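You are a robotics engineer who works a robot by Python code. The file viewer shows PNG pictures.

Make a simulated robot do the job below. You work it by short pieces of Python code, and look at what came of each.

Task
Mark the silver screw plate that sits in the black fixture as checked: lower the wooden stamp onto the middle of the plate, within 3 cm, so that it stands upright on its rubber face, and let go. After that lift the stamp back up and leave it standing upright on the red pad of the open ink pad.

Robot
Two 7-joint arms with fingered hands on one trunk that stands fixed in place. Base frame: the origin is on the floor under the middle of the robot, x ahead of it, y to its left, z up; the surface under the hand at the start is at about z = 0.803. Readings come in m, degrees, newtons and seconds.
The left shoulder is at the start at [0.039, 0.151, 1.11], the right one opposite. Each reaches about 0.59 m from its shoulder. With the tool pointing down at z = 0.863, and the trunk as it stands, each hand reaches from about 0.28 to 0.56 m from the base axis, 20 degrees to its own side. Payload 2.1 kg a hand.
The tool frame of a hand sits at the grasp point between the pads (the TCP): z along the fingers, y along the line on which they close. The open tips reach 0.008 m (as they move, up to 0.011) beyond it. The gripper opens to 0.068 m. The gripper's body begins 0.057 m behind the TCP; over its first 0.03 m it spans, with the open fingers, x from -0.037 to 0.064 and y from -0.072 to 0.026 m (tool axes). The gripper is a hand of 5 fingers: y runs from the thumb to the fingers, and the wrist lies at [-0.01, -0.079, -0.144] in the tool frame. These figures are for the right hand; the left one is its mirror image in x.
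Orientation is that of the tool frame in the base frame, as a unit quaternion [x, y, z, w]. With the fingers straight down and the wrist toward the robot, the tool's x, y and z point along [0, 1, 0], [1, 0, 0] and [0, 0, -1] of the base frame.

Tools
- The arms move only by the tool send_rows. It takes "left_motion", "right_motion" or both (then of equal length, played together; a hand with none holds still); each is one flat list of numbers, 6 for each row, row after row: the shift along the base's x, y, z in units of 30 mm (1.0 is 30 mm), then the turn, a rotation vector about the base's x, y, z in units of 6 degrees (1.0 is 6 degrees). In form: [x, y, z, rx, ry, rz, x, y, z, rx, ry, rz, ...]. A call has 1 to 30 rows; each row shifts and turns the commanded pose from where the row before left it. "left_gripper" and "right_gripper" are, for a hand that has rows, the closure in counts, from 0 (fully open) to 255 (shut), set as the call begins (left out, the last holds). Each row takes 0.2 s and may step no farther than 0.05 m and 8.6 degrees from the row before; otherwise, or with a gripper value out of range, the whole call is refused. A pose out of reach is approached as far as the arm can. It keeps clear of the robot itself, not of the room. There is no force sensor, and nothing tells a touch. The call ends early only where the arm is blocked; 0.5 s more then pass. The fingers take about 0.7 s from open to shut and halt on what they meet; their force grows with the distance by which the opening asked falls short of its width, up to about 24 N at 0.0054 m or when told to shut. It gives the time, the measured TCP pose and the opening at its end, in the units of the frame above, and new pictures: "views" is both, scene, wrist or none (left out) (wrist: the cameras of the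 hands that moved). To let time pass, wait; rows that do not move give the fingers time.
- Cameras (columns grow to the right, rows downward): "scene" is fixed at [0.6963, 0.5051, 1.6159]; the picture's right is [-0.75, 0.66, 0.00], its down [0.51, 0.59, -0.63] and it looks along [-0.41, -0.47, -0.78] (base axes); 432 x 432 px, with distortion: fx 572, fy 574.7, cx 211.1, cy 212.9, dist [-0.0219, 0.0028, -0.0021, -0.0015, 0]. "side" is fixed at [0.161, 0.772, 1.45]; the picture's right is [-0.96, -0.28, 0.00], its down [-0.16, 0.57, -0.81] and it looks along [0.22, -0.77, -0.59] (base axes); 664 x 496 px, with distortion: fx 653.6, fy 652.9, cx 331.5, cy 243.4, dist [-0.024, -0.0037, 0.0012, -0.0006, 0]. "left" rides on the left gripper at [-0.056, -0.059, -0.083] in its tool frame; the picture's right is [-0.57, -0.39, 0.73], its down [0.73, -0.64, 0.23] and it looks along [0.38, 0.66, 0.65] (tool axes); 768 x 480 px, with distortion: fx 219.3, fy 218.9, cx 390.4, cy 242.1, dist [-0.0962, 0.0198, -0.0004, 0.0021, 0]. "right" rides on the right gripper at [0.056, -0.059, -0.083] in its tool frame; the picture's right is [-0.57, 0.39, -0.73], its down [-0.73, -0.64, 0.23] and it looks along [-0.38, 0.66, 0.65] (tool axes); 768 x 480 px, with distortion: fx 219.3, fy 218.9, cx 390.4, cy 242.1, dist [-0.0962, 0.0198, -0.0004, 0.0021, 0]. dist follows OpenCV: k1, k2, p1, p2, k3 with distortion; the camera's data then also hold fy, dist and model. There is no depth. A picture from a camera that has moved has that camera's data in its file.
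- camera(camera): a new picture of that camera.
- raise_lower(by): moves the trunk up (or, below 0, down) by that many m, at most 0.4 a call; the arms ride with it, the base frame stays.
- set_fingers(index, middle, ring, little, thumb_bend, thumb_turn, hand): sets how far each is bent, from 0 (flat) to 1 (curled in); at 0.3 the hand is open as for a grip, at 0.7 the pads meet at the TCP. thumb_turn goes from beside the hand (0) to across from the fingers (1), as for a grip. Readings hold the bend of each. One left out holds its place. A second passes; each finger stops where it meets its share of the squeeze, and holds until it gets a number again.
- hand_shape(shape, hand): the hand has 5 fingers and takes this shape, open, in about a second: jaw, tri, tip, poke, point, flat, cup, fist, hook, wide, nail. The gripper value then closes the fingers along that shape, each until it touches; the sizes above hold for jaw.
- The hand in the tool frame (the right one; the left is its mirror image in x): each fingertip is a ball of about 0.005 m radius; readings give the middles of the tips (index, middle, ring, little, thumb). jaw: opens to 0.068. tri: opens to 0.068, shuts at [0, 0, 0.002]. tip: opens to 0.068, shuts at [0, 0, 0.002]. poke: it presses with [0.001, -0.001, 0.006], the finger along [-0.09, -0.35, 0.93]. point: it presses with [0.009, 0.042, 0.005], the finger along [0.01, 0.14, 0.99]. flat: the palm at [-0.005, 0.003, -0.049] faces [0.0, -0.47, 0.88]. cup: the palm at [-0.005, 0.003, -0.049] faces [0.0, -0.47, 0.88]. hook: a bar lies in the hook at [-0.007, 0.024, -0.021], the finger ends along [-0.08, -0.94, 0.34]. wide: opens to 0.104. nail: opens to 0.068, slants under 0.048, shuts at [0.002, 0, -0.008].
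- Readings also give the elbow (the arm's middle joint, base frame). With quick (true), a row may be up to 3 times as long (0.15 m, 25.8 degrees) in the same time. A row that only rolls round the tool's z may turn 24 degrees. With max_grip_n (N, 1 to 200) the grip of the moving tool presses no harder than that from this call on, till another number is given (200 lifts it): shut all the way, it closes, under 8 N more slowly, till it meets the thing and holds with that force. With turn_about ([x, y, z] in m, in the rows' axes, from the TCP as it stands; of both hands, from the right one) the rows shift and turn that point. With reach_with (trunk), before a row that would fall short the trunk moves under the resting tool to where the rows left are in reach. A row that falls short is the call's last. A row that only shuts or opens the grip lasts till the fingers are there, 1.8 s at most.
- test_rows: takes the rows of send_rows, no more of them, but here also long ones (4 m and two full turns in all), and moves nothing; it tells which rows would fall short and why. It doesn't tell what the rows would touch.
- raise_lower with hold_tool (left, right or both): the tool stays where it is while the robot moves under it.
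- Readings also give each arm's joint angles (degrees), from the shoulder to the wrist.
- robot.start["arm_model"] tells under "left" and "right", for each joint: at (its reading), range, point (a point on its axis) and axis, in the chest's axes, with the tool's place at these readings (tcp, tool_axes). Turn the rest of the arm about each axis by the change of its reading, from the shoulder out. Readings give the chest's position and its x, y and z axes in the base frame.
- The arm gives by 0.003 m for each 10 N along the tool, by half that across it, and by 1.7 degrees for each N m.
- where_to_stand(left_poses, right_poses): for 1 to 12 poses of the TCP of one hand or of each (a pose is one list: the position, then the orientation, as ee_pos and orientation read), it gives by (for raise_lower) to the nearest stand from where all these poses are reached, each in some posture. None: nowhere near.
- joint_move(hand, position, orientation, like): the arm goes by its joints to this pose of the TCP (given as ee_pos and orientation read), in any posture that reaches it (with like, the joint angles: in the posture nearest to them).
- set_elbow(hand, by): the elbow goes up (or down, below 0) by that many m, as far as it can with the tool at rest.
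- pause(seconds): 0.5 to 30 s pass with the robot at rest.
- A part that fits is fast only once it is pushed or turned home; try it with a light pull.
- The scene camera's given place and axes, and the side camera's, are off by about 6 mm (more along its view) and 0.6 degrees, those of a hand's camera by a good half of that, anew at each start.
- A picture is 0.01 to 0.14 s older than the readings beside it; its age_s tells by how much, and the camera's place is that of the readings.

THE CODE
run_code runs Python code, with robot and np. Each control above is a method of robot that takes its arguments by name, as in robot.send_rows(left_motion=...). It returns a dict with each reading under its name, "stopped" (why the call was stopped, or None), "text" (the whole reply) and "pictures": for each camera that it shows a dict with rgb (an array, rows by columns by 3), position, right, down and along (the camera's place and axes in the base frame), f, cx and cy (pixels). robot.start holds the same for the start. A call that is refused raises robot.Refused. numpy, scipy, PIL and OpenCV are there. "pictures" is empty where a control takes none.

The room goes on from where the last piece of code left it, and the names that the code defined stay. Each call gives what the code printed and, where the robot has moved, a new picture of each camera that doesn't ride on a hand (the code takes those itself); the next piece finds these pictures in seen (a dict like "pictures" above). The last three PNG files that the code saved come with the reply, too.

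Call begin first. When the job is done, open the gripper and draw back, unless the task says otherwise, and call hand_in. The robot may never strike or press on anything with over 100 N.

Request:
begin()

```text
The code runs in /workdir/runs/start0.
time: 0.0
left_ee_pos: [0.2803, 0.3073, 1.1291]
left_orientation: [0.707, 0.707, -0.001, 0.0]
left_gripper_width: 0.0677
left_shape: jaw
left_bend: [0.3, 0.3, 0.3, 0.3, 0.3, 0.97]
left_fingertips: [[-0.0041, 0.0382, 0.0013], [0.0069, 0.039, 0.0025], [0.0181, 0.0388, 0.0], [0.0278, 0.0369, -0.0118], [0.0007, -0.0388, 0.0008]]
left_joint angles: [9.5, 92.8, 40.1, 110.7, 94.8, -96.3, 22.5]
left_elbow: [0.0601, 0.3708, 1.1366]
right_ee_pos: [0.3424, 0.0492, 1.1556]
right_orientation: [0.708, 0.706, 0.0, -0.001]
right_gripper_width: 0.0677
right_shape: jaw
right_bend: [0.3, 0.3, 0.3, 0.3, 0.3, 0.97]
right_fingertips: [[0.0044, 0.0384, 0.0017], [-0.0067, 0.0389, 0.0037], [-0.018, 0.0394, 0.0002], [-0.0282, 0.0372, -0.0114], [0.0, -0.0394, 0.0012]]
right_joint angles: [127.0, 6.4, -78.7, 83.6, -96.1, 100.1, -103.6]
right_elbow: [0.2213, -0.1504, 1.233]
trunk travel left (down, up): [-0.35, 0.554]
chest position: [0.0228, 0.0026, 1.1109]
chest axes: [[0.9962, -0.0004, -0.087], [0.0002, 1.0, -0.0021], [0.087, 0.0021, 0.9962]]
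at 0 s; pictures: scene, side
```

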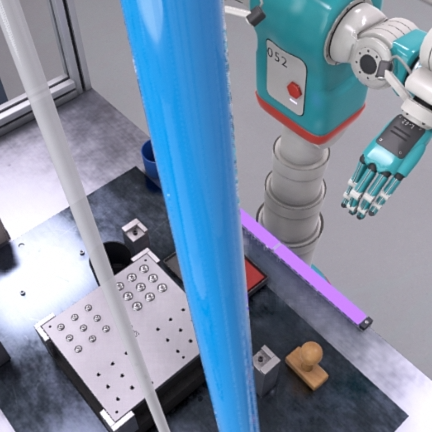

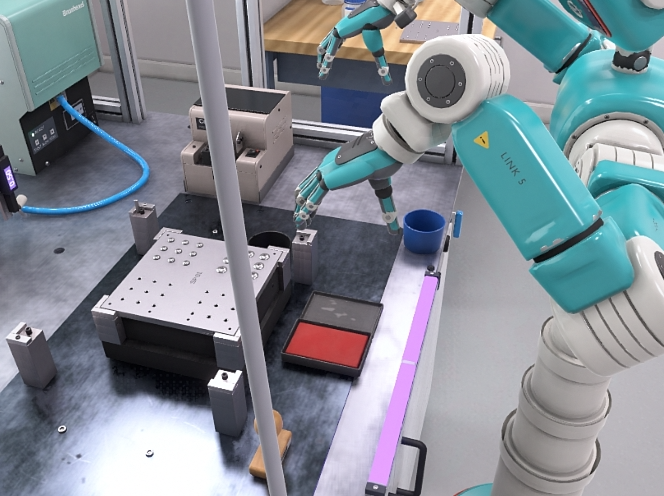

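```python
import cv2, json
from PIL import Image
print(robot.start.keys())
print(robot.start['arm_model'])
for k,v in robot.start['pictures'].items():
    print(k,{a:b for a,b in v.items() if a!='rgb'})
def save(p,name,scale=1,crop=None):
    im=p['rgb'] if isinstance(p,dict) else p
    if crop: im=im[crop[1]:crop[3],crop[0]:crop[2]]
    if scale!=1: im=cv2.resize(im,None,fx=scale,fy=scale,interpolation=cv2.INTER_CUBIC)
    Image.fromarray(im).save(name)
rl=robot.camera(camera='left'); rr=robot.camera(camera='right')
print(rl['text']); print({a:b for a,b in rl['pictures']['left'].items() if a!='rgb'})
save(rl['pictures']['left'],'l.png',1.5); save(rr['pictures']['right'],'r.png',1.5)
save(robot.start['pictures']['scene'],'s.png',2.5)
```

```text
dict_keys(['stopped', 'text', 'time', 'left_ee_pos', 'left_orientation', 'left_gripper_width', 'left_shape', 'left_bend', 'left_fingertips', 'left_joint angles', 'left_elbow', 'right_ee_pos', 'right_orientation', 'right_gripper_width', 'right_shape', 'right_bend', 'right_fingertips', 'right_joint angles', 'right_elbow', 'trunk travel left (down, up)', 'chest position', 'chest axes', 'pictures', 'arm_model'])
{'left': {'at': [9.47, 92.76, 40.06, 110.66, 94.81, -96.25, 22.47], 'range': [[-66.0, 170.0], [-23.0, 147.0], [-147.0, 147.0], [2.0, 144.0], [-164.0, 164.0], [-115.0, 115.0], [-172.0, 172.0]], 'point': [[0.016, 0.0893, 0.0002], [0.016, 0.1485, 0.0003], [0.0154, 0.2139, 0.0036], [0.0305, 0.3658, 0.0305], [0.0753, 0.3645, 0.0833], [0.1586, 0.3121, 0.1787], [0.1956, 0.3122, 0.138]], 'axis': [[0.0002, -1.0, -0.0021], [0.9858, -0.0002, 0.1681], [0.0083, -0.9987, -0.0495], [0.763, 0.0383, -0.6453], [-0.6078, 0.3827, -0.6958], [-0.2835, -0.9231, -0.26], [-0.6712, -0.0027, 0.7413]], 'slides': [False, False, False, False, False, False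, False], 'tcp': [0.2505, 0.3027, 0.0426], 'tool_axes': [[0.0001, 1.0, 0.0038], [0.9959, -0.0004, 0.0899], [0.0899, 0.0037, -0.9959]]}, 'right': {'at': [127.0, 6.37, -78.66, 83.63, -96.14, 100.12, -103.64], 'range': [[-66.0, 170.0], [-23.0, 147.0], [-147.0, 147.0], [2.0, 144.0], [-164.0, 164.0], [-115.0, 115.0], [-172.0, 172.0]], 'point': [[0.016, -0.094, -0.0002], [0.016, -0.1532, -0.0003], [0.0679, -0.1606, 0.039], [0.1881, -0.153, 0.1366], [0.2117, -0.0969, 0.1698], [0.2193, 0.0341, 0.2095], [0.2562, 0.0342, 0.1687]], 'axis': [[0.0002, -1.0, -0.0021], [0.6047, 0.0018, -0.7964], [0.7915, -0.1121, 0.6007], [-0.6103, -0.1971, 0.7673], [0.0556, 0.9555, 0.2897], [-0.7205, 0.2393, -0.6509], [0.6707, 0.002, -0.7417]], 'slides': [False, False, False, False, False, False, False], 'tcp': [0.3111, 0.0444, 0.0733], 'tool_axes': [[0.0013, 1.0, 0.0039], [0.996, -0.0016, 0.0893], [0.0893, 0.0037, -0.996]]}}
scene {'position': array([0.6963, 0.5051, 1.6159]), 'right': array([-0.7538,  0.6572,  0.    ]), 'down': array([ 0.5127,  0.5881, -0.6255]), 'along': array([-0.411 , -0.4715, -0.7802]), 'f': 572.0, 'cx': 211.1, 'cy': 212.9, 'fy': 574.7, 'dist': array([-0.0219,  0.0028, -0.0021, -0.0015,  0.    ]), 'model': 'radial', 'age_s': 0.102}
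right {'position': array([0.2845, 0.1065, 1.2372]), 'right': array([ 0.3866, -0.5676,  0.7269]), 'down': array([-0.6424, -0.7312, -0.2294]), 'along': array([ 0.6617, -0.3783, -0.6473]), 'f': 219.3, 'cx': 390.4, 'cy': 242.1, 'fy': 218.9, 'dist': array([-0.0962,  0.0198, -0.0004,  0.0021,  0.    ]), 'model': 'radial', 'age_s': 0.037}
left {'position': array([0.2214, 0.2512, 1.2102]), 'right': array([-0.3884, -0.5649, -0.728 ]), 'down': array([-0.6392,  0.7342, -0.2286]), 'along': array([ 0.6637,  0.3765, -0.6463]), 'f': 219.3, 'cx': 390.4, 'cy': 242.1, 'fy': 218.9, 'dist': array([-0.0962,  0.0198, -0.0004,  0.0021,  0.    ]), 'model': 'radial', 'age_s': 0.043}
side {'position': array([0.161, 0.772, 1.45 ]), 'right': array([-0.9613, -0.2756,  0.    ]), 'down': array([-0.1635,  0.5701, -0.8051]), 'along': array([ 0.2219, -0.774 , -0.5931]), 'f': 653.6, 'cx': 331.5, 'cy': 243.4, 'fy': 652.9, 'dist': array([-0.024 , -0.0037,  0.0012, -0.0006,  0.    ]), 'model': 'radial', 'age_s': 0.07}
taken
{'position': array([0.2214, 0.2512, 1.2102]), 'right': array([-0.3884, -0.5649, -0.728 ]), 'down': array([-0.6392,  0.7342, -0.2286]), 'along': array([ 0.6637,  0.3765, -0.6463]), 'f': 219.3, 'cx': 390.4, 'cy': 242.1, 'fy': 218.9, 'dist': array([-0.0962,  0.0198, -0.0004,  0.0021,  0.    ]), 'model': 'radial', 'age_s': 0.043}
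at 0 s; pictures: l.png, r.png, s.png
```

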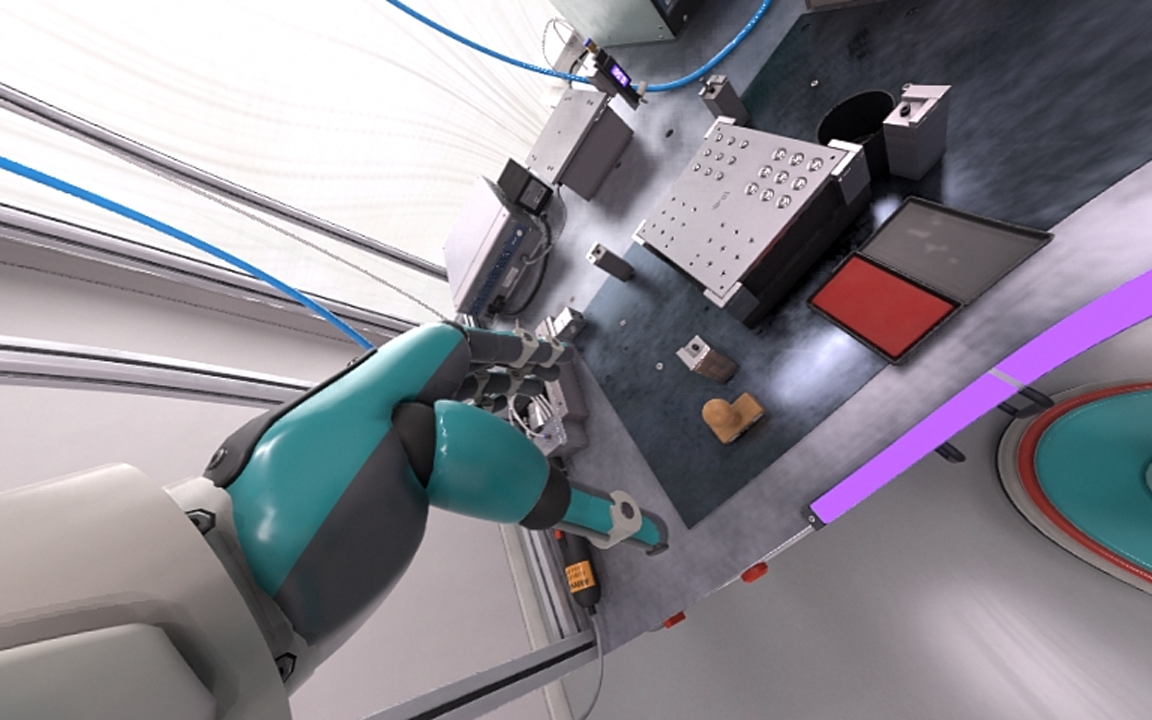

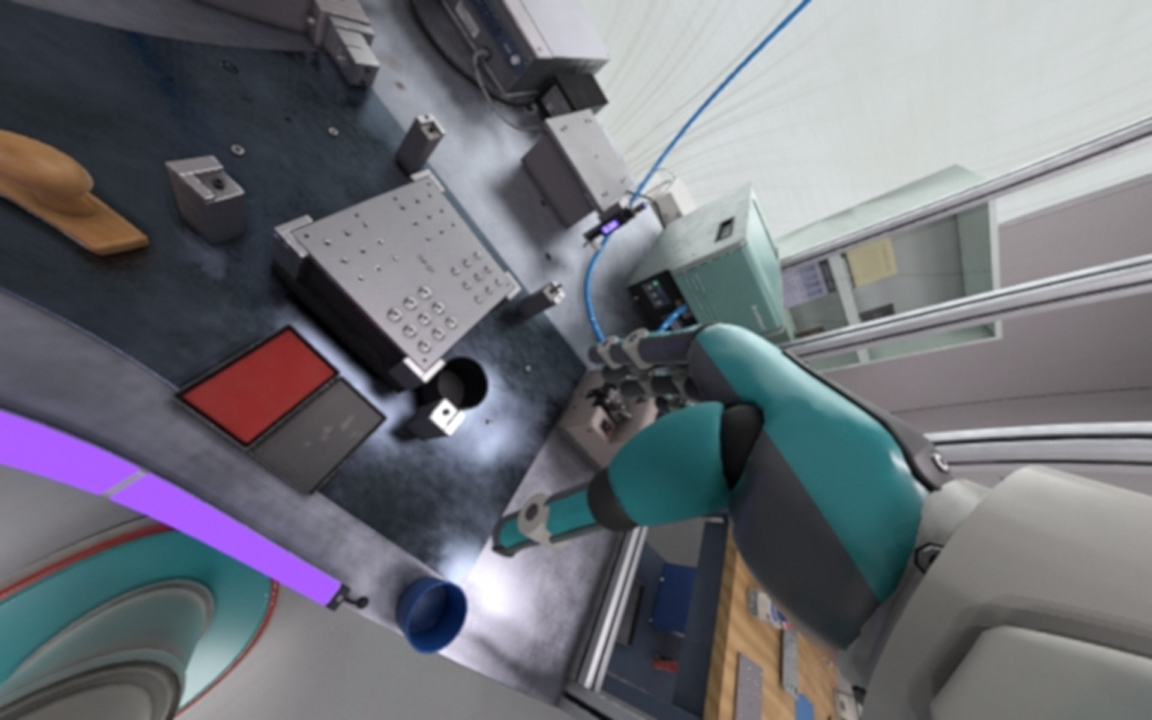

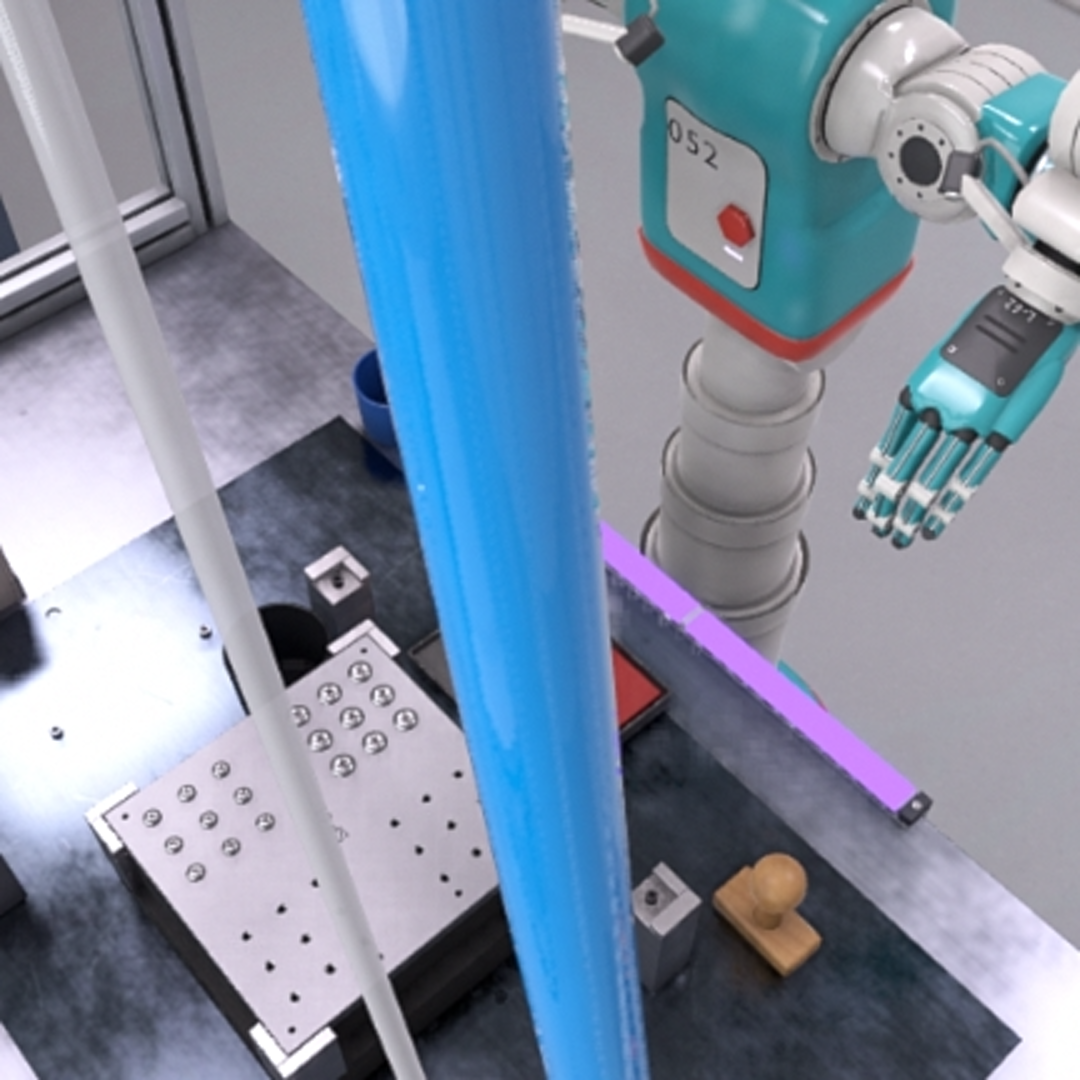

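```python
from scipy.spatial.transform import Rotation as R
def K(p): return np.array([[p['f'],0,p['cx']],[0,p.get('fy',p['f']),p['cy']],[0,0,1.]])
def Rm(p): return np.array([p['right'],p['down'],p['along']])
def ray(p,uv):
    n=cv2.undistortPointsIter(np.array([[uv]],float),K(p),np.array(p['dist'],float),None,None,(3,100,1e-9))[0,0]
    d=Rm(p).T@np.array([n[0],n[1],1.]); return np.array(p['position']),d/np.linalg.norm(d)
def onz(p,uv,z):
    o,d=ray(p,uv); return o+d*(z-o[2])/d[2]
def tri(*obs):
    A=np.zeros((3,3));b=np.zeros(3);rs=[]
    for p,uv in obs:
        o,d=ray(p,uv);M=np.eye(3)-np.outer(d,d);A+=M;b+=M@o;rs.append((o,M))
    x=np.linalg.solve(A,b)
    return x,[round(float(np.linalg.norm(M@(x-o))),4) for o,M in rs]
def proj(p,X):
    X=np.atleast_2d(np.array(X,float)); c=(X-p['position'])@Rm(p).T
    return cv2.projectPoints(c,np.zeros(3),np.zeros(3),K(p),np.array(p['dist'],float))[0][:,0]
def zoom(p,name,crop,scale,step=10,marks=None):
    im=p['rgb'][crop[1]:crop[3],crop[0]:crop[2]]
    im=cv2.resize(im,None,fx=scale,fy=scale,interpolation=cv2.INTER_CUBIC).copy()
    for x in range((crop[0]//step+1)*step,crop[2],step):
        X=int((x-crop[0]+.5)*scale); cv2.line(im,(X,0),(X,8),(255,255,0),1); cv2.putText(im,str(x),(X-12,20),0,.38,(255,255,0),1)
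    for y in range((crop[1]//step+1)*step,crop[3],step):
        Y=int((y-crop[1]+.5)*scale); cv2.line(im,(0,Y),(8,Y),(255,255,0),1); cv2.putText(im,str(y),(10,Y+4),0,.38,(255,255,0),1)
    if marks is not None:
        for u,v in proj(p,marks):
            cv2.drawMarker(im,(int((u-crop[0]+.5)*scale),int((v-crop[1]+.5)*scale)),(0,255,0),cv2.MARKER_CROSS,10,1)
    Image.fromarray(im).save(name)
np.set_printoptions(precision=4,suppress=True)
P0=robot.start['pictures']; S0=P0['scene']; D0=P0['side']; L0=rl['pictures']['left']; R0=rr['pictures']['right']
zoom(L0,'a.png',(400,50,720,320),4,20)
zoom(D0,'b.png',(70,200,410,496),4,20)
zoom(S0,'c.png',(230,320,350,420),8,10)
```

```text
at 0 s; pictures: a.png, b.png, c.png
```

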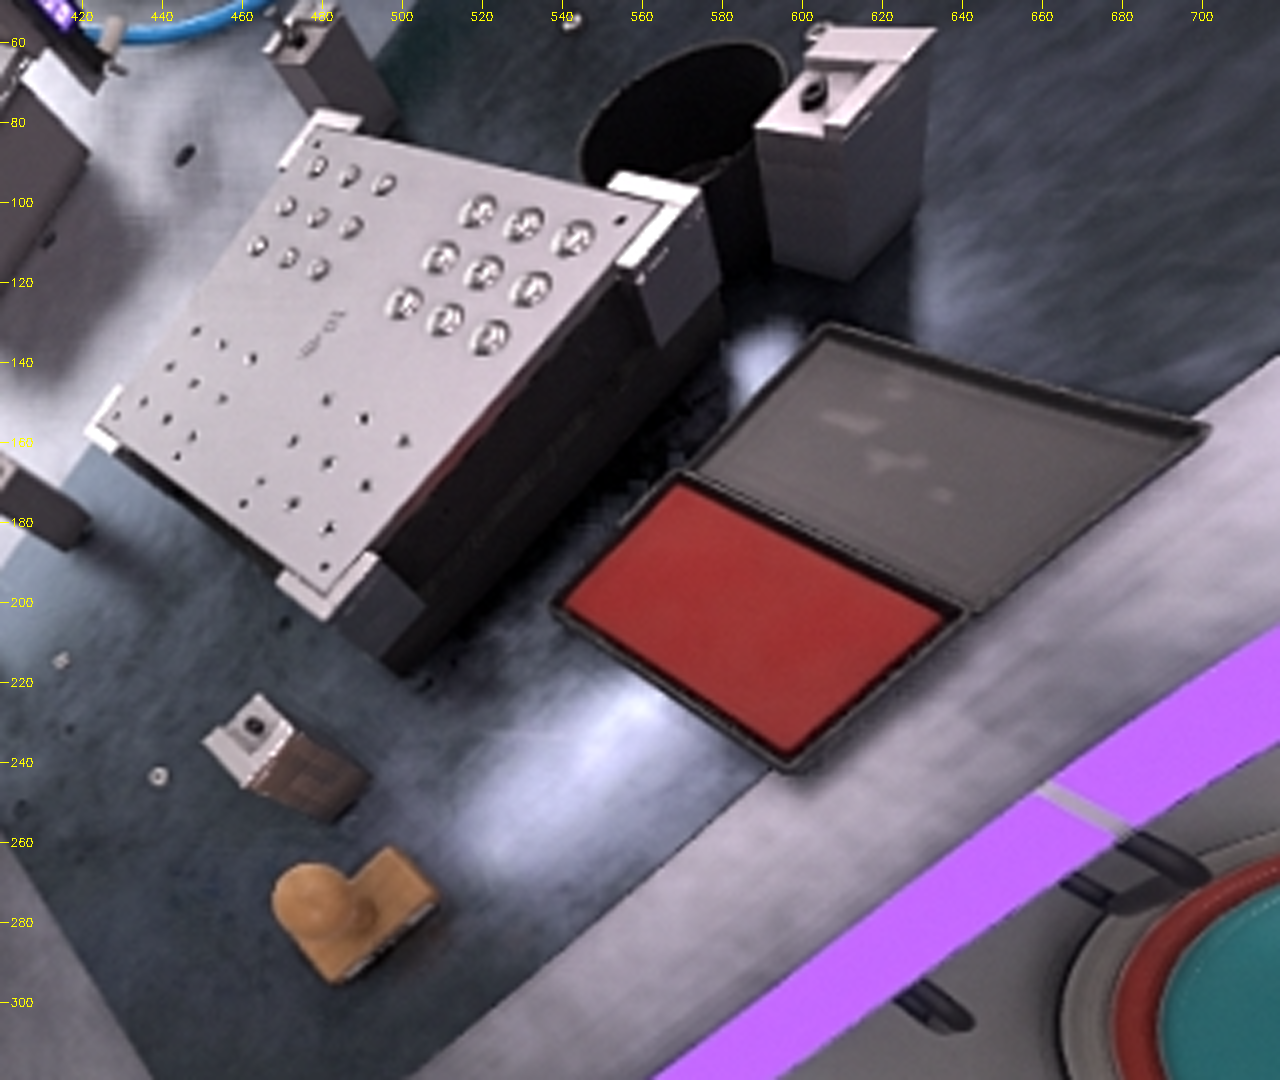

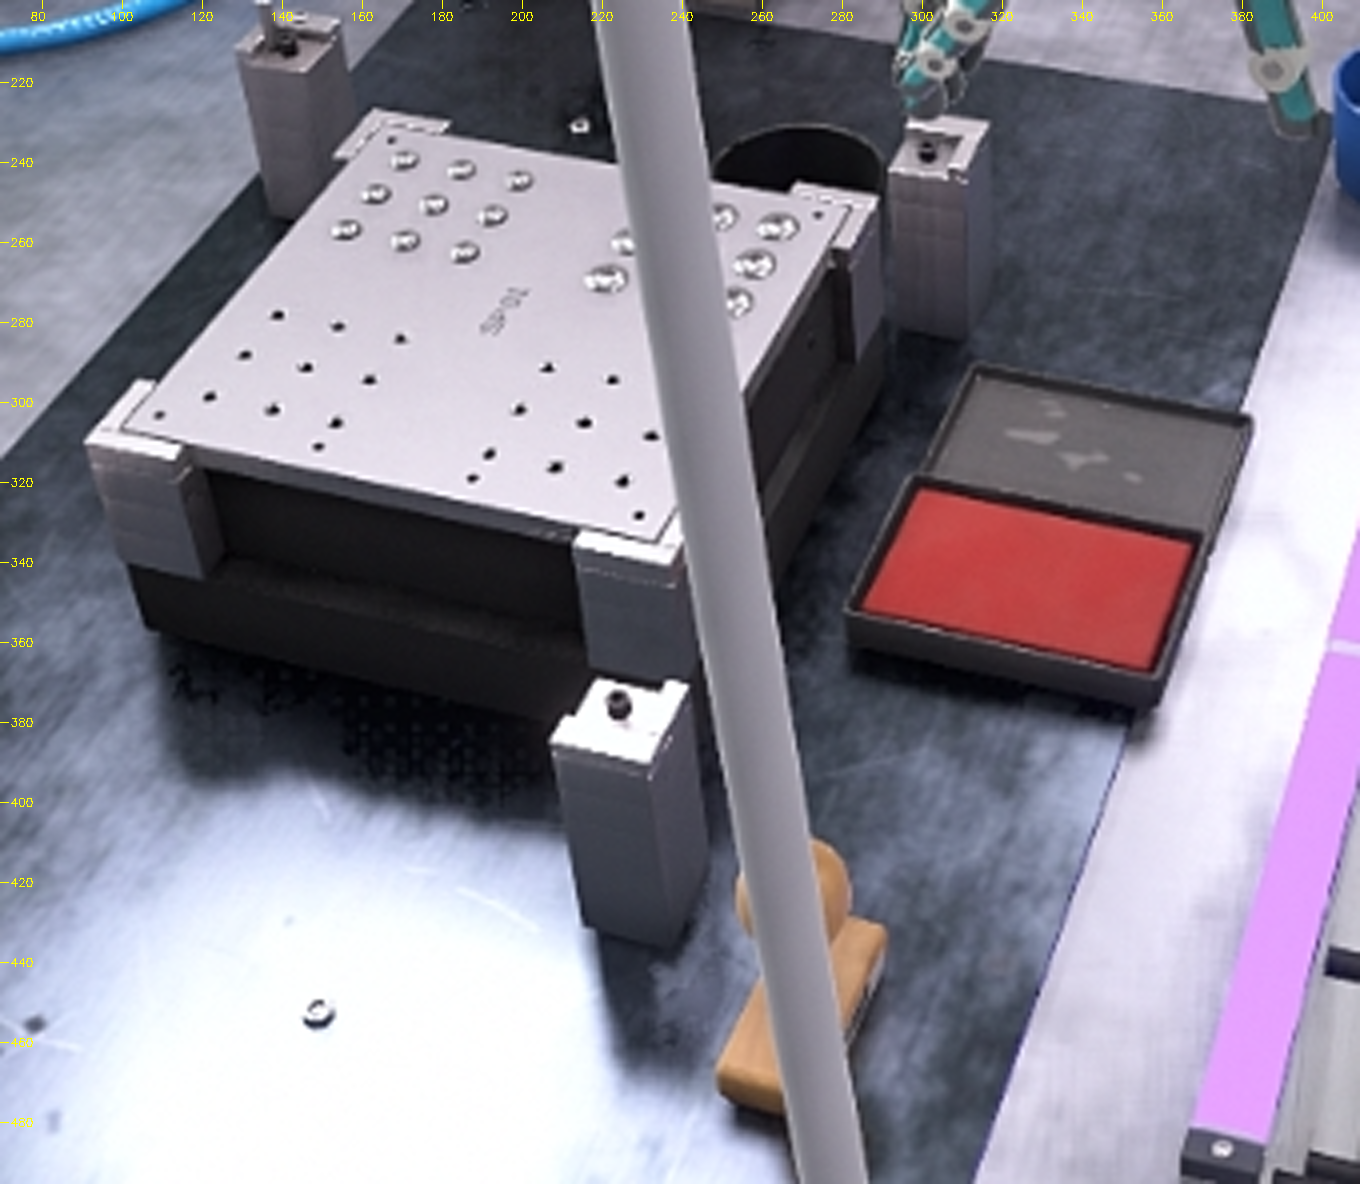

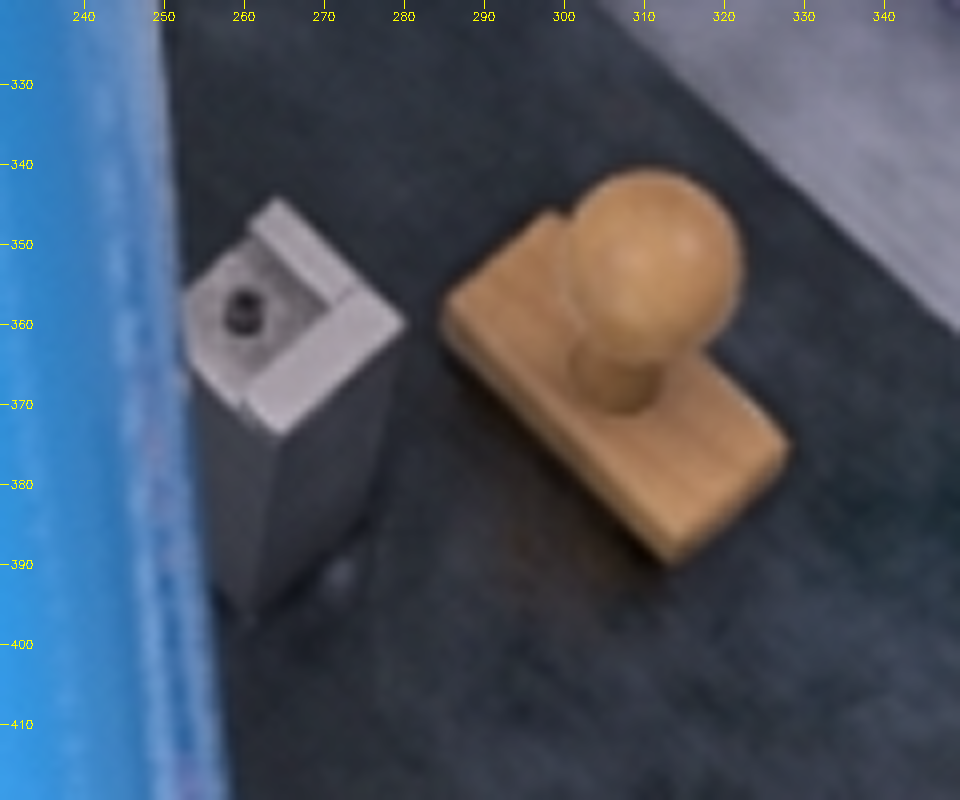

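```python
def za(x,y): return (400+x/4-.5,50+y/4-.5)
def zb(x,y): return (70+x/4-.5,200+y/4-.5)
def zc(x,y): return (230+x/8-.5,320+y/8-.5)
def s25(x,y): return (x/2.5-.3,y/2.5-.3)
def r15(x,y): return (x/1.5-.17,y/1.5-.17)
print('plate holes')
h=[tri((L0,za(324,567)),(D0,zb(639,515))),
 tri((L0,za(621,219)),(D0,zb(818,215)),(S0,s25(363,651))),
 tri((L0,za(317,145)),(D0,zb(392,140)),(S0,s25(125,817))),
 tri((L0,za(117,415)),(D0,zb(159,415)),(S0,s25(291,1030)))]
for x in h: print(x)
print(np.mean([x[0] for x in h],0))
print('pad')
pd=[tri((L0,za(565,604)),(D0,zb(863,608)),(R0,r15(290,331))),
tri((L0,za(681,484)),(D0,zb(922,489)),(R0,r15(335,373))),
tri((L0,za(944,619)),(D0,zb(1194,545)),(R0,r15(248,442))),
tri((L0,za(787,754)),(D0,zb(1150,669)),(R0,r15(184,397)))]
for x in pd: print(x)
print(np.mean([x[0] for x in pd],0))
print('ball',tri((L0,za(313,903)),(D0,zb(794,893)),(S0,zc(652,263))))
print('post bolt',tri((L0,za(254,725)),(D0,zb(619,704)),(S0,zc(244,311))))
print('stamp c',tri((L0,za(391,848)),(S0,zc(445,305))),tri((L0,za(335,982)),(S0,zc(790,445))), tri((L0,za(435,893)),(S0,zc(552,210)),(D0,zb(884,927))))
for uv in [(445,305),(552,210),(790,445),(678,545)]: print(onz(S0,zc(*uv),.825))
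print('washer',tri((L0,za(158,777)),(D0,zb(318,1012))))
```

```text
plate holes
(array([0.4488, 0.2403, 0.8892]), [0.0051, 0.0051])
(array([0.4506, 0.0745, 0.8869]), [0.0057, 0.0068, 0.006])
(array([0.6185, 0.0765, 0.8885]), [0.0052, 0.0069, 0.0054])
(array([0.6179, 0.2366, 0.8896]), [0.0052, 0.0071, 0.0052])
[0.534  0.1569 0.8885]
pad
(array([0.3977, 0.1891, 0.8107]), [0.0057, 0.005, 0.0011])
(array([0.3973, 0.1275, 0.8106]), [0.0058, 0.0055, 0.0007])
(array([0.298 , 0.128 , 0.8085]), [0.0054, 0.0052, 0.0003])
(array([0.2979, 0.1898, 0.8098]), [0.0059, 0.005, 0.0012])
[0.3477 0.1586 0.8099]
ball (array([0.3606, 0.3405, 0.8646]), [0.0056, 0.007, 0.0068])
post bolt (array([0.4273, 0.3041, 0.8825]), [0.0056, 0.0072, 0.0063])
stamp c (array([0.3763, 0.3086, 0.8278]), [0.0032, 0.0032]) (array([0.3493, 0.3674, 0.8283]), [0.0018, 0.0018]) (array([0.3462, 0.3103, 0.8171]), [0.0056, 0.0072, 0.0069])
[0.3766 0.305  0.825 ]
[0.3479 0.3049 0.825 ]
[0.3489 0.3653 0.825 ]
[0.378  0.3646 0.825 ]
washer (array([0.5003, 0.3796, 0.8047]), [0.0064, 0.0064])
at 0 s; pictures: none, as the robot has not moved
```

```python
Rdown=R.from_matrix(np.array([[0,1,0],[1,0,0],[0,0,-1.]]).T)
def Ryaw(d): return R.from_euler('z',d,degrees=True)*Rdown
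st=robot.start
cmd={'p':np.array(st['left_ee_pos']),'R':R.from_quat(st['left_orientation'])}
def rows(p0,R0_,p1,R1,step=0.02,astep=5):
    dp=np.array(p1)-p0; rv=np.degrees((R1*R0_.inv()).as_rotvec())
    n=int(max(1,np.ceil(np.linalg.norm(dp)/step),np.ceil(np.linalg.norm(rv)/astep)))
    return [list(np.r_[dp/n/0.03,rv/n/6])]*n
def flat(rs): return [float(x) for r in rs for x in r]
def path(wps,step=.04,astep=8):
    p,Rr=cmd['p'],cmd['R'];out=[]
    for q,Rq in wps:
        out+=rows(p,Rr,q,Rq,step,astep);p,Rr=np.array(q),Rq
    return out
for y in (0,30):
    wps=[((.36,.34,1.0),Ryaw(y)),((.36,.34,.86),Ryaw(y)),((.36,.34,1.0),Ryaw(y)),((.534,.157,1.0),Ryaw(y-45)),((.534,.157,.945),Ryaw(y-45)),((.534,.157,1.0),Ryaw(y-45)),((.348,.158,1.0),Ryaw(y-90)),((.348,.158,.866),Ryaw(y-90))]
    print(y,robot.test_rows(left_motion=flat(path(wps,1,200)))['text'])
# hose & cable
def plane(p,a,b):
    o,d1=ray(p,a);_,d2=ray(p,b);n=np.cross(d1,d2);return o,n/np.linalg.norm(n)
def hit(p,uv,pl):
    o,d=ray(p,uv);return o+d*((pl[0]-o)@pl[1])/(d@pl[1])
pl=plane(S0,(172,0),(237,430))
print('hose',[hit(L0,r15(*uv),pl) for uv in [(0,163),(200,240),(370,345)]])
pl=plane(S0,(12,0),(163,430))
print('cable',[hit(L0,r15(*uv),pl) for uv in [(100,135),(300,240),(440,315)]])
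print('cable side',[hit(D0,uv,pl) for uv in [(200,0),(237,250),(278,490)]])
```

```text
0 left hand would fall short: row 4, 5, 6, 7 (row 4: the arm is stretched; short by 0.036 m and 6.0 degrees; another posture of the arm reaches the last pose; with reach_with the robot looks for a place from which the rows are in reach)
left fingertips at the last pose, as now bent (base frame): [[0.342, 0.119, 0.865], [0.353, 0.118, 0.864], [0.364, 0.118, 0.867], [0.374, 0.12, 0.879], [0.346, 0.196, 0.866]]
30 left hand would fall short: row 4, 5, 6, 7 (row 4: joint 1, 2 at its end (1 is at the shoulder); short by 0.043 m and 8.0 degrees; another posture of the arm reaches the last pose; with reach_with the robot looks for a place from which the rows are in reach)
left fingertips at the last pose, as now bent (base frame): [[0.362, 0.122, 0.865], [0.372, 0.127, 0.864], [0.381, 0.132, 0.867], [0.389, 0.139, 0.879], [0.327, 0.191, 0.866]]
hose [array([0.6679, 0.4911, 1.4304]), array([0.6652, 0.501 , 1.3391]), array([0.7338, 0.6333, 1.1401])]
cable [array([0.6605, 0.4322, 1.3902]), array([0.6636, 0.4605, 1.258 ]), array([0.6683, 0.5005, 1.076 ])]
cable side [array([0.5261, 0.0593, 1.2273]), array([0.5101, 0.0642, 0.8658]), array([0.4786, 0.0596, 0.2558])]
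at 0 s; pictures: scene, side
```

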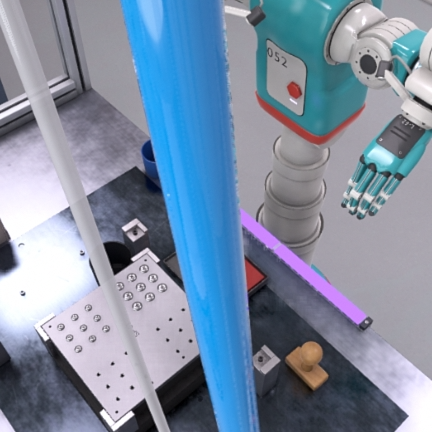

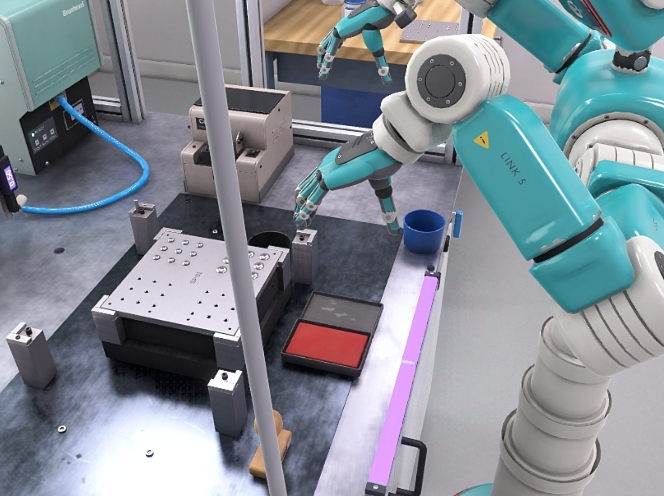

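```python
for y0,y1 in ((0,0),(30,0),(30,15),(20,-10)):
    wps=[((.36,.34,1.0),Ryaw(y0)),((.36,.34,.86),Ryaw(y0)),((.36,.34,1.0),Ryaw(y0)),((.45,.22,.99),Ryaw(y1)),((.534,.157,.98),Ryaw(y1)),((.534,.157,.945),Ryaw(y1)),((.534,.157,1.0),Ryaw(y1))]
    print(y0,y1,robot.test_rows(left_motion=flat(path(wps,1,200)))['text'].split('\n')[0])
def pose(p,y): return list(map(float,p))+list(map(float,Ryaw(y).as_quat()))
for y1 in (0,-20,-45):
    print(y1,robot.where_to_stand(left_poses=[pose((.36,.34,.86),y1+45),pose((.534,.157,1.0),y1),pose((.534,.157,.945),y1),pose((.348,.158,.866),y1-45)])['text'])
```

```text
0 0 every row is in reach
30 0 left hand would fall short: row 5, 6, 7 (row 5: joint 1, 2 at its end (1 is at the shoulder); short by 0.044 m and 0.0 degrees; another posture of the arm reaches the last pose; with reach_with the robot looks for a place from which the rows are in reach)
30 15 left hand would fall short: row 5, 6, 7 (row 5: joint 1, 2 at its end (1 is at the shoulder); short by 0.051 m and 0.0 degrees; another posture of the arm reaches the last pose; with reach_with the robot looks for a place from which the rows are in reach)
20 -10 left hand would fall short: row 5, 6, 7 (row 5: joint 1, 2 at its end (1 is at the shoulder); short by 0.043 m and 0.0 degrees; another posture of the arm reaches the last pose; with reach_with the robot looks for a place from which the rows are in reach)
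0 by: None
-20 by: None
-45 by: None
at 0 s; pictures: scene, side
```

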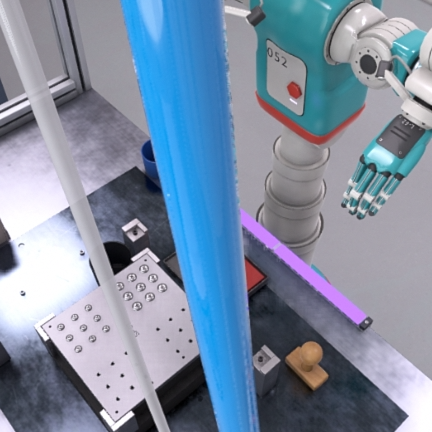

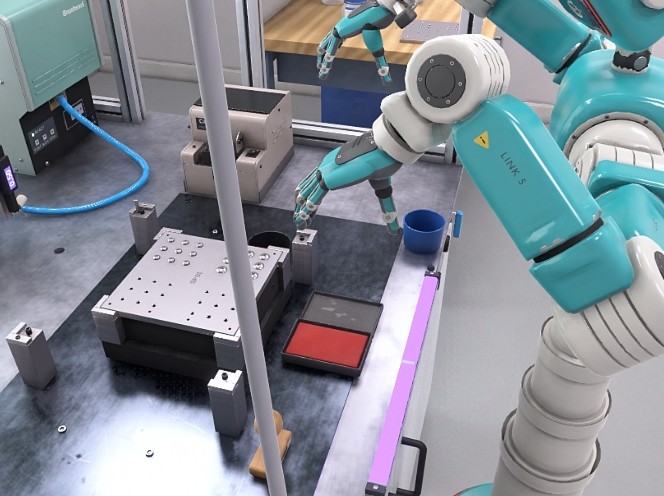

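```python
for nm,p in (('stamp',(.36,.34,.86)),('stampup',(.36,.34,.98)),('plate',(.534,.157,.945)),('plateup',(.534,.157,1.0)),('pad',(.348,.158,.866)),('padup',(.348,.158,.98))):
    print(nm,[(y,robot.where_to_stand(left_poses=[pose(p,y)])['text']) for y in (60,45,30,15,0,-15,-30,-45,-60,-90)])
```

```text
stamp [(60, 'by: 0.0'), (45, 'by: 0.0'), (30, 'by: 0.0'), (15, 'by: 0.0'), (0, 'by: 0.0'), (-15, 'by: -0.1'), (-30, 'by: -0.1'), (-45, 'by: -0.1'), (-60, 'by: -0.1'), (-90, 'by: None')]
stampup [(60, 'by: 0.0'), (45, 'by: 0.0'), (30, 'by: 0.0'), (15, 'by: 0.0'), (0, 'by: 0.0'), (-15, 'by: 0.0'), (-30, 'by: 0.0'), (-45, 'by: 0.0'), (-60, 'by: 0.0'), (-90, 'by: None')]
plate [(60, 'by: None'), (45, 'by: None'), (30, 'by: None'), (15, 'by: None'), (0, 'by: None'), (-15, 'by: None'), (-30, 'by: None'), (-45, 'by: None'), (-60, 'by: None'), (-90, 'by: None')]
plateup [(60, 'by: None'), (45, 'by: None'), (30, 'by: None'), (15, 'by: None'), (0, 'by: None'), (-15, 'by: None'), (-30, 'by: None'), (-45, 'by: None'), (-60, 'by: None'), (-90, 'by: None')]
pad [(60, 'by: 0.0'), (45, 'by: 0.0'), (30, 'by: 0.0'), (15, 'by: 0.0'), (0, 'by: 0.0'), (-15, 'by: 0.0'), (-30, 'by: 0.0'), (-45, 'by: 0.0'), (-60, 'by: 0.0'), (-90, 'by: -0.1')]
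padup [(60, 'by: 0.0'), (45, 'by: 0.0'), (30, 'by: 0.0'), (15, 'by: 0.0'), (0, 'by: 0.0'), (-15, 'by: 0.0'), (-30, 'by: 0.0'), (-45, 'by: 0.0'), (-60, 'by: 0.0'), (-90, 'by: 0.0')]
at 0 s; pictures: scene, side
```

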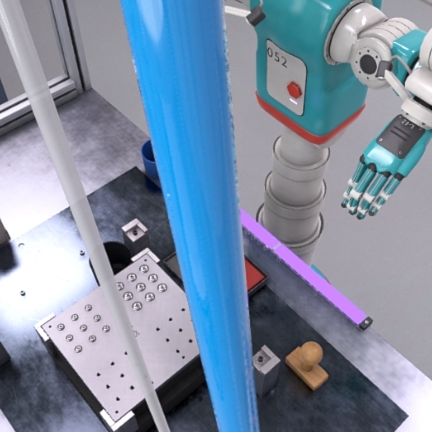

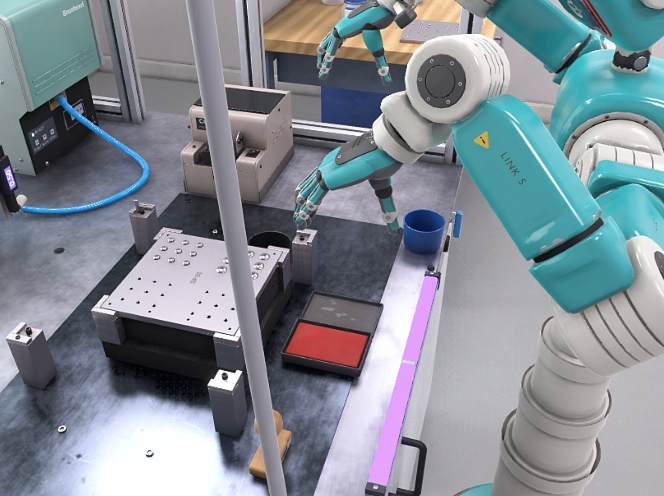

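```python
def Rt(y,t): return R.from_euler('z',y,degrees=True)*R.from_euler('y',-t,degrees=True)*Rdown
def pose(p,y,t=0): return list(map(float,p))+list(map(float,Rt(y,t).as_quat()))
for t in (10,15,20,25):
    print(t,[(y,robot.where_to_stand(left_poses=[pose((.534,.157,.945),y,t),pose((.534,.157,1.0),y,t)])['text']) for y in (15,0,-15,-30,-45)])
for t in (15,20,25):
  for y0,y1,y2 in ((45,0,-45),(30,-15,-60),(30,0,-60)):
    wps=[((.36,.34,1.0),Rt(y0,t)),((.36,.34,.86),Rt(y0,t)),((.36,.34,1.0),Rt(y0,t)),((.45,.22,.99),Rt(y1,t)),((.534,.157,.99),Rt(y1,t)),((.534,.157,.945),Rt(y1,t)),((.534,.157,1.0),Rt(y1,t)),((.348,.158,1.0),Rt(y2,t)),((.348,.158,.866),Rt(y2,t))]
    print(t,y0,y1,y2,robot.test_rows(left_motion=flat(path(wps,1,200)))['text'].split('\n')[0])
```

```text
10 [(15, 'by: 0.0'), (0, 'by: 0.0'), (-15, 'by: None'), (-30, 'by: None'), (-45, 'by: None')]
15 [(15, 'by: -0.1'), (0, 'by: -0.1'), (-15, 'by: -0.1'), (-30, 'by: None'), (-45, 'by: None')]
20 [(15, 'by: -0.1'), (0, 'by: -0.1'), (-15, 'by: -0.1'), (-30, 'by: -0.1'), (-45, 'by: None')]
25 [(15, 'by: -0.1'), (0, 'by: -0.1'), (-15, 'by: -0.1'), (-30, 'by: -0.1'), (-45, 'by: None')]
15 45 0 -45 every row is in reach
15 30 -15 -60 every row is in reach
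15 30 0 -60 every row is in reach
20 45 0 -45 every row is in reach
20 30 -15 -60 every row is in reach
20 30 0 -60 every row is in reach
25 45 0 -45 every row is in reach
25 30 -15 -60 every row is in reach
25 30 0 -60 every row is in reach
at 0 s; pictures: scene, side
```

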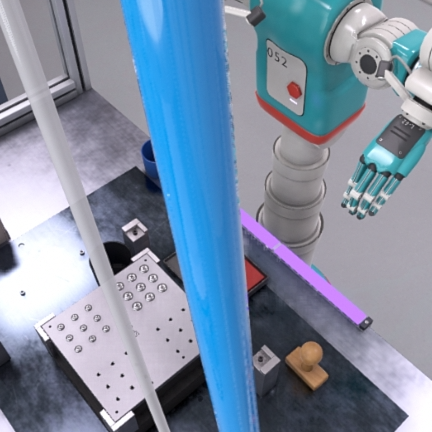

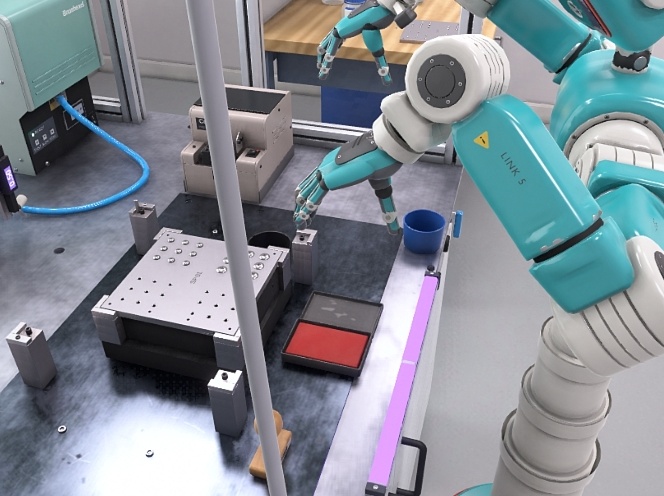

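```python
def show(r,h='left'):
    print('t',r['time'],'stopped',r['stopped'],'pos',r[h+'_ee_pos'],'w',r[h+'_gripper_width'],'J',r[h+'_joint angles'],'elbow',r[h+'_elbow'],'chest',r['chest position'])
    if h=='left': print('  err',np.array(r['left_ee_pos'])-cmd['p'],np.degrees((R.from_quat(r['left_orientation'])*cmd['R'].inv()).as_rotvec()))
def go(p,Rq=None,step=.02,astep=5,views='wrist',**kw):
    global last
    Rq=cmd['R'] if Rq is None else Rq
    rs=rows(cmd['p'],cmd['R'],p,Rq,step,astep)
    assert len(rs)<=30
    t=robot.test_rows(left_motion=flat(rs))['text']
    if not t.startswith('every row'): print(t); raise RuntimeError('reach')
    r=robot.send_rows(left_motion=flat(rs),views=views,**kw)
    cmd['p']=np.array(p,float);cmd['R']=Rq; last=r
    show(r)
    if r['stopped']: print(r['text']); raise RuntimeError('stopped')
    return r
rs=rows(np.array(st['right_ee_pos']),Rdown,(.34,-.15,1.15),Rdown,.025)
t=robot.test_rows(right_motion=flat(rs))['text'];print(t)
if t.startswith('every row'):
    r=robot.send_rows(right_motion=flat(rs),views='wrist');show(r,'right');R1=r['pictures']['right']
r=go((.35,.30,1.03),Rt(20,15))
r=robot.pause(seconds=.5); L1=robot.camera(camera='left')['pictures']['left']; save(L1,'a.png',1.5)
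```

```text
every row is in reach
right fingertips at the last pose, as now bent (base frame): [[0.377, -0.147, 1.148], [0.378, -0.158, 1.147], [0.378, -0.169, 1.15], [0.376, -0.179, 1.162], [0.3, -0.151, 1.149]]
t 2.7 stopped None pos [0.3397, -0.1516, 1.1498] w 0.0677 J [124.9, 53.2, -76.7, 108.9, -91.5, 98.7, -124.9] elbow [0.1674, -0.3105, 1.1904] chest [0.0226, 0.0012, 1.1096]
t 5.1 stopped None pos [0.3502, 0.2987, 1.0321] w 0.0677 J [-3.5, 89.5, 20.8, 127.3, 52.7, -72.4, 61.2] elbow [0.066, 0.372, 1.1122] chest [0.0228, 0.0012, 1.1096]
  err [ 0.0002 -0.0013  0.0021] [-0.1472  0.1928  0.2054]
at 6 s; pictures: scene, side, a.png
```

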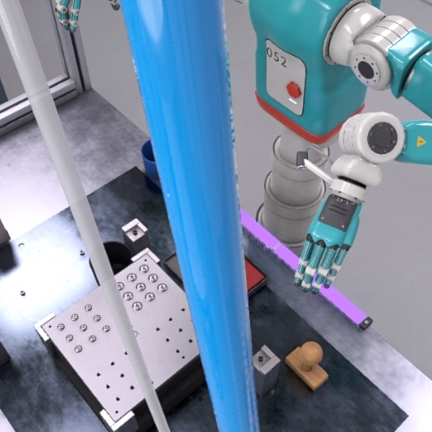

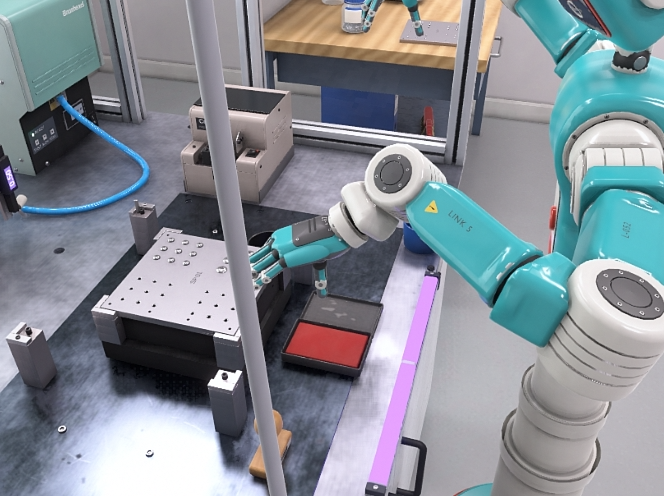

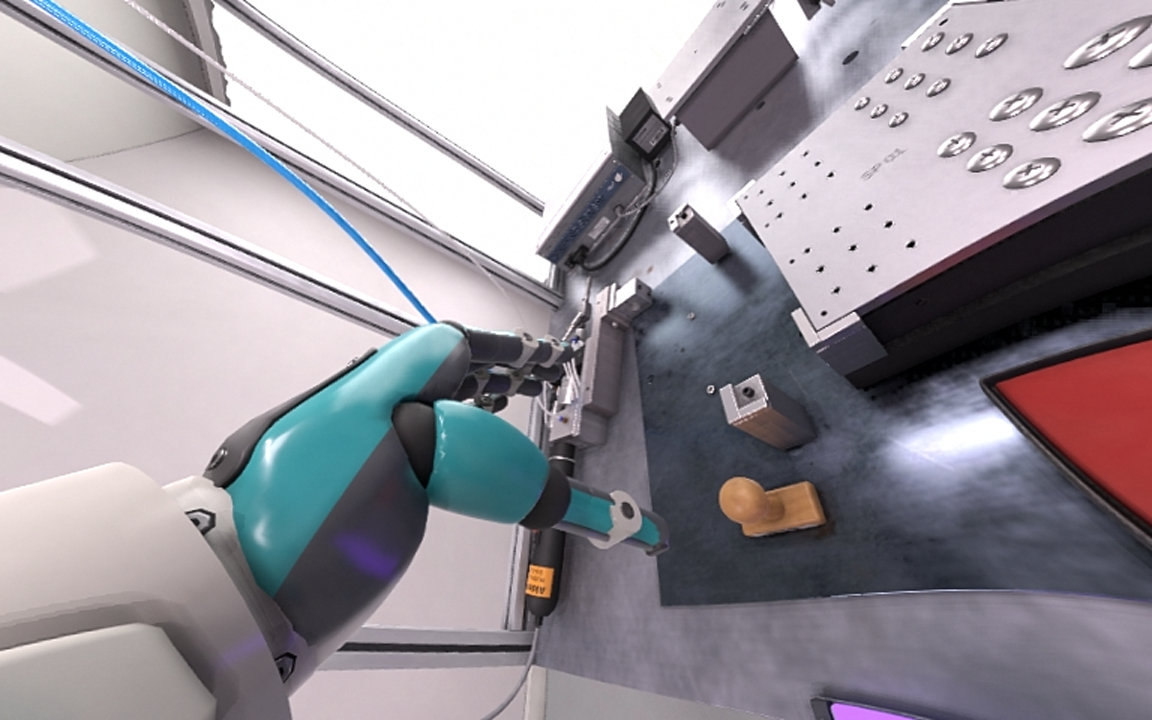

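```python
def snap():
    r=robot.pause(seconds=.5); c=robot.camera(camera='left')['pictures']['left']
    c=dict(c); c['tp']=np.array(r['left_ee_pos']); c['tR']=R.from_quat(r['left_orientation']); c['tips']=np.array(r['left_fingertips']); return c
L0['tp']=np.array(st['left_ee_pos']);L0['tR']=R.from_quat(st['left_orientation'])
L1=snap()
go((.35,.20,.99),Rt(-45,15)); L2=snap(); save(L2,'a.png',1.5)
go((.48,.20,1.0),Rt(0,15)); L3=snap(); save(L3,'b.png',1.5)
go((.36,.34,1.0),Rt(45,15)); go((.36,.34,.94)); L4=snap(); save(L4,'c.png',1.5)
```

```text
t 9.1 stopped None pos [0.3471, 0.1979, 0.9912] w 0.0677 J [-24.3, 101.8, 22.3, 115.2, 121.2, -29.9, -31.4] elbow [0.0847, 0.3621, 1.146] chest [0.0232, 0.0014, 1.1099]
  err [-0.0029 -0.0021  0.0012] [-0.3529 -0.1589 -0.0629]
t 12.4 stopped None pos [0.4794, 0.1985, 1.0015] w 0.0677 J [-50.1, 135.9, 39.5, 93.3, 59.3, -31.3, 73.0] elbow [0.1881, 0.2914, 1.1926] chest [0.0239, -0.0002, 1.1108]
  err [-0.0006 -0.0015  0.0015] [ 0.0803 -0.1946  0.0106]
t 15.3 stopped None pos [0.3581, 0.3385, 0.9998] w 0.0677 J [-27.1, 103.3, 27.6, 119.8, 44.0, -76.6, 92.3] elbow [0.0884, 0.3612, 1.1498] chest [0.0238, 0.0003, 1.111]
  err [-0.0019 -0.0015 -0.0002] [0.1866 0.0329 0.0652]
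t 16.4 stopped None pos [0.3593, 0.3391, 0.9411] w 0.0677 J [-40.8, 106.9, 24.5, 118.1, 33.3, -69.5, 106.6] elbow [0.1072, 0.3575, 1.1475] chest [0.0241, 0.0002, 1.111]
  err [-0.0007 -0.0009  0.0011] [ 0.2298 -0.1985 -0.2101]
at 17 s; pictures: scene, side, a.png, b.png, c.png
```

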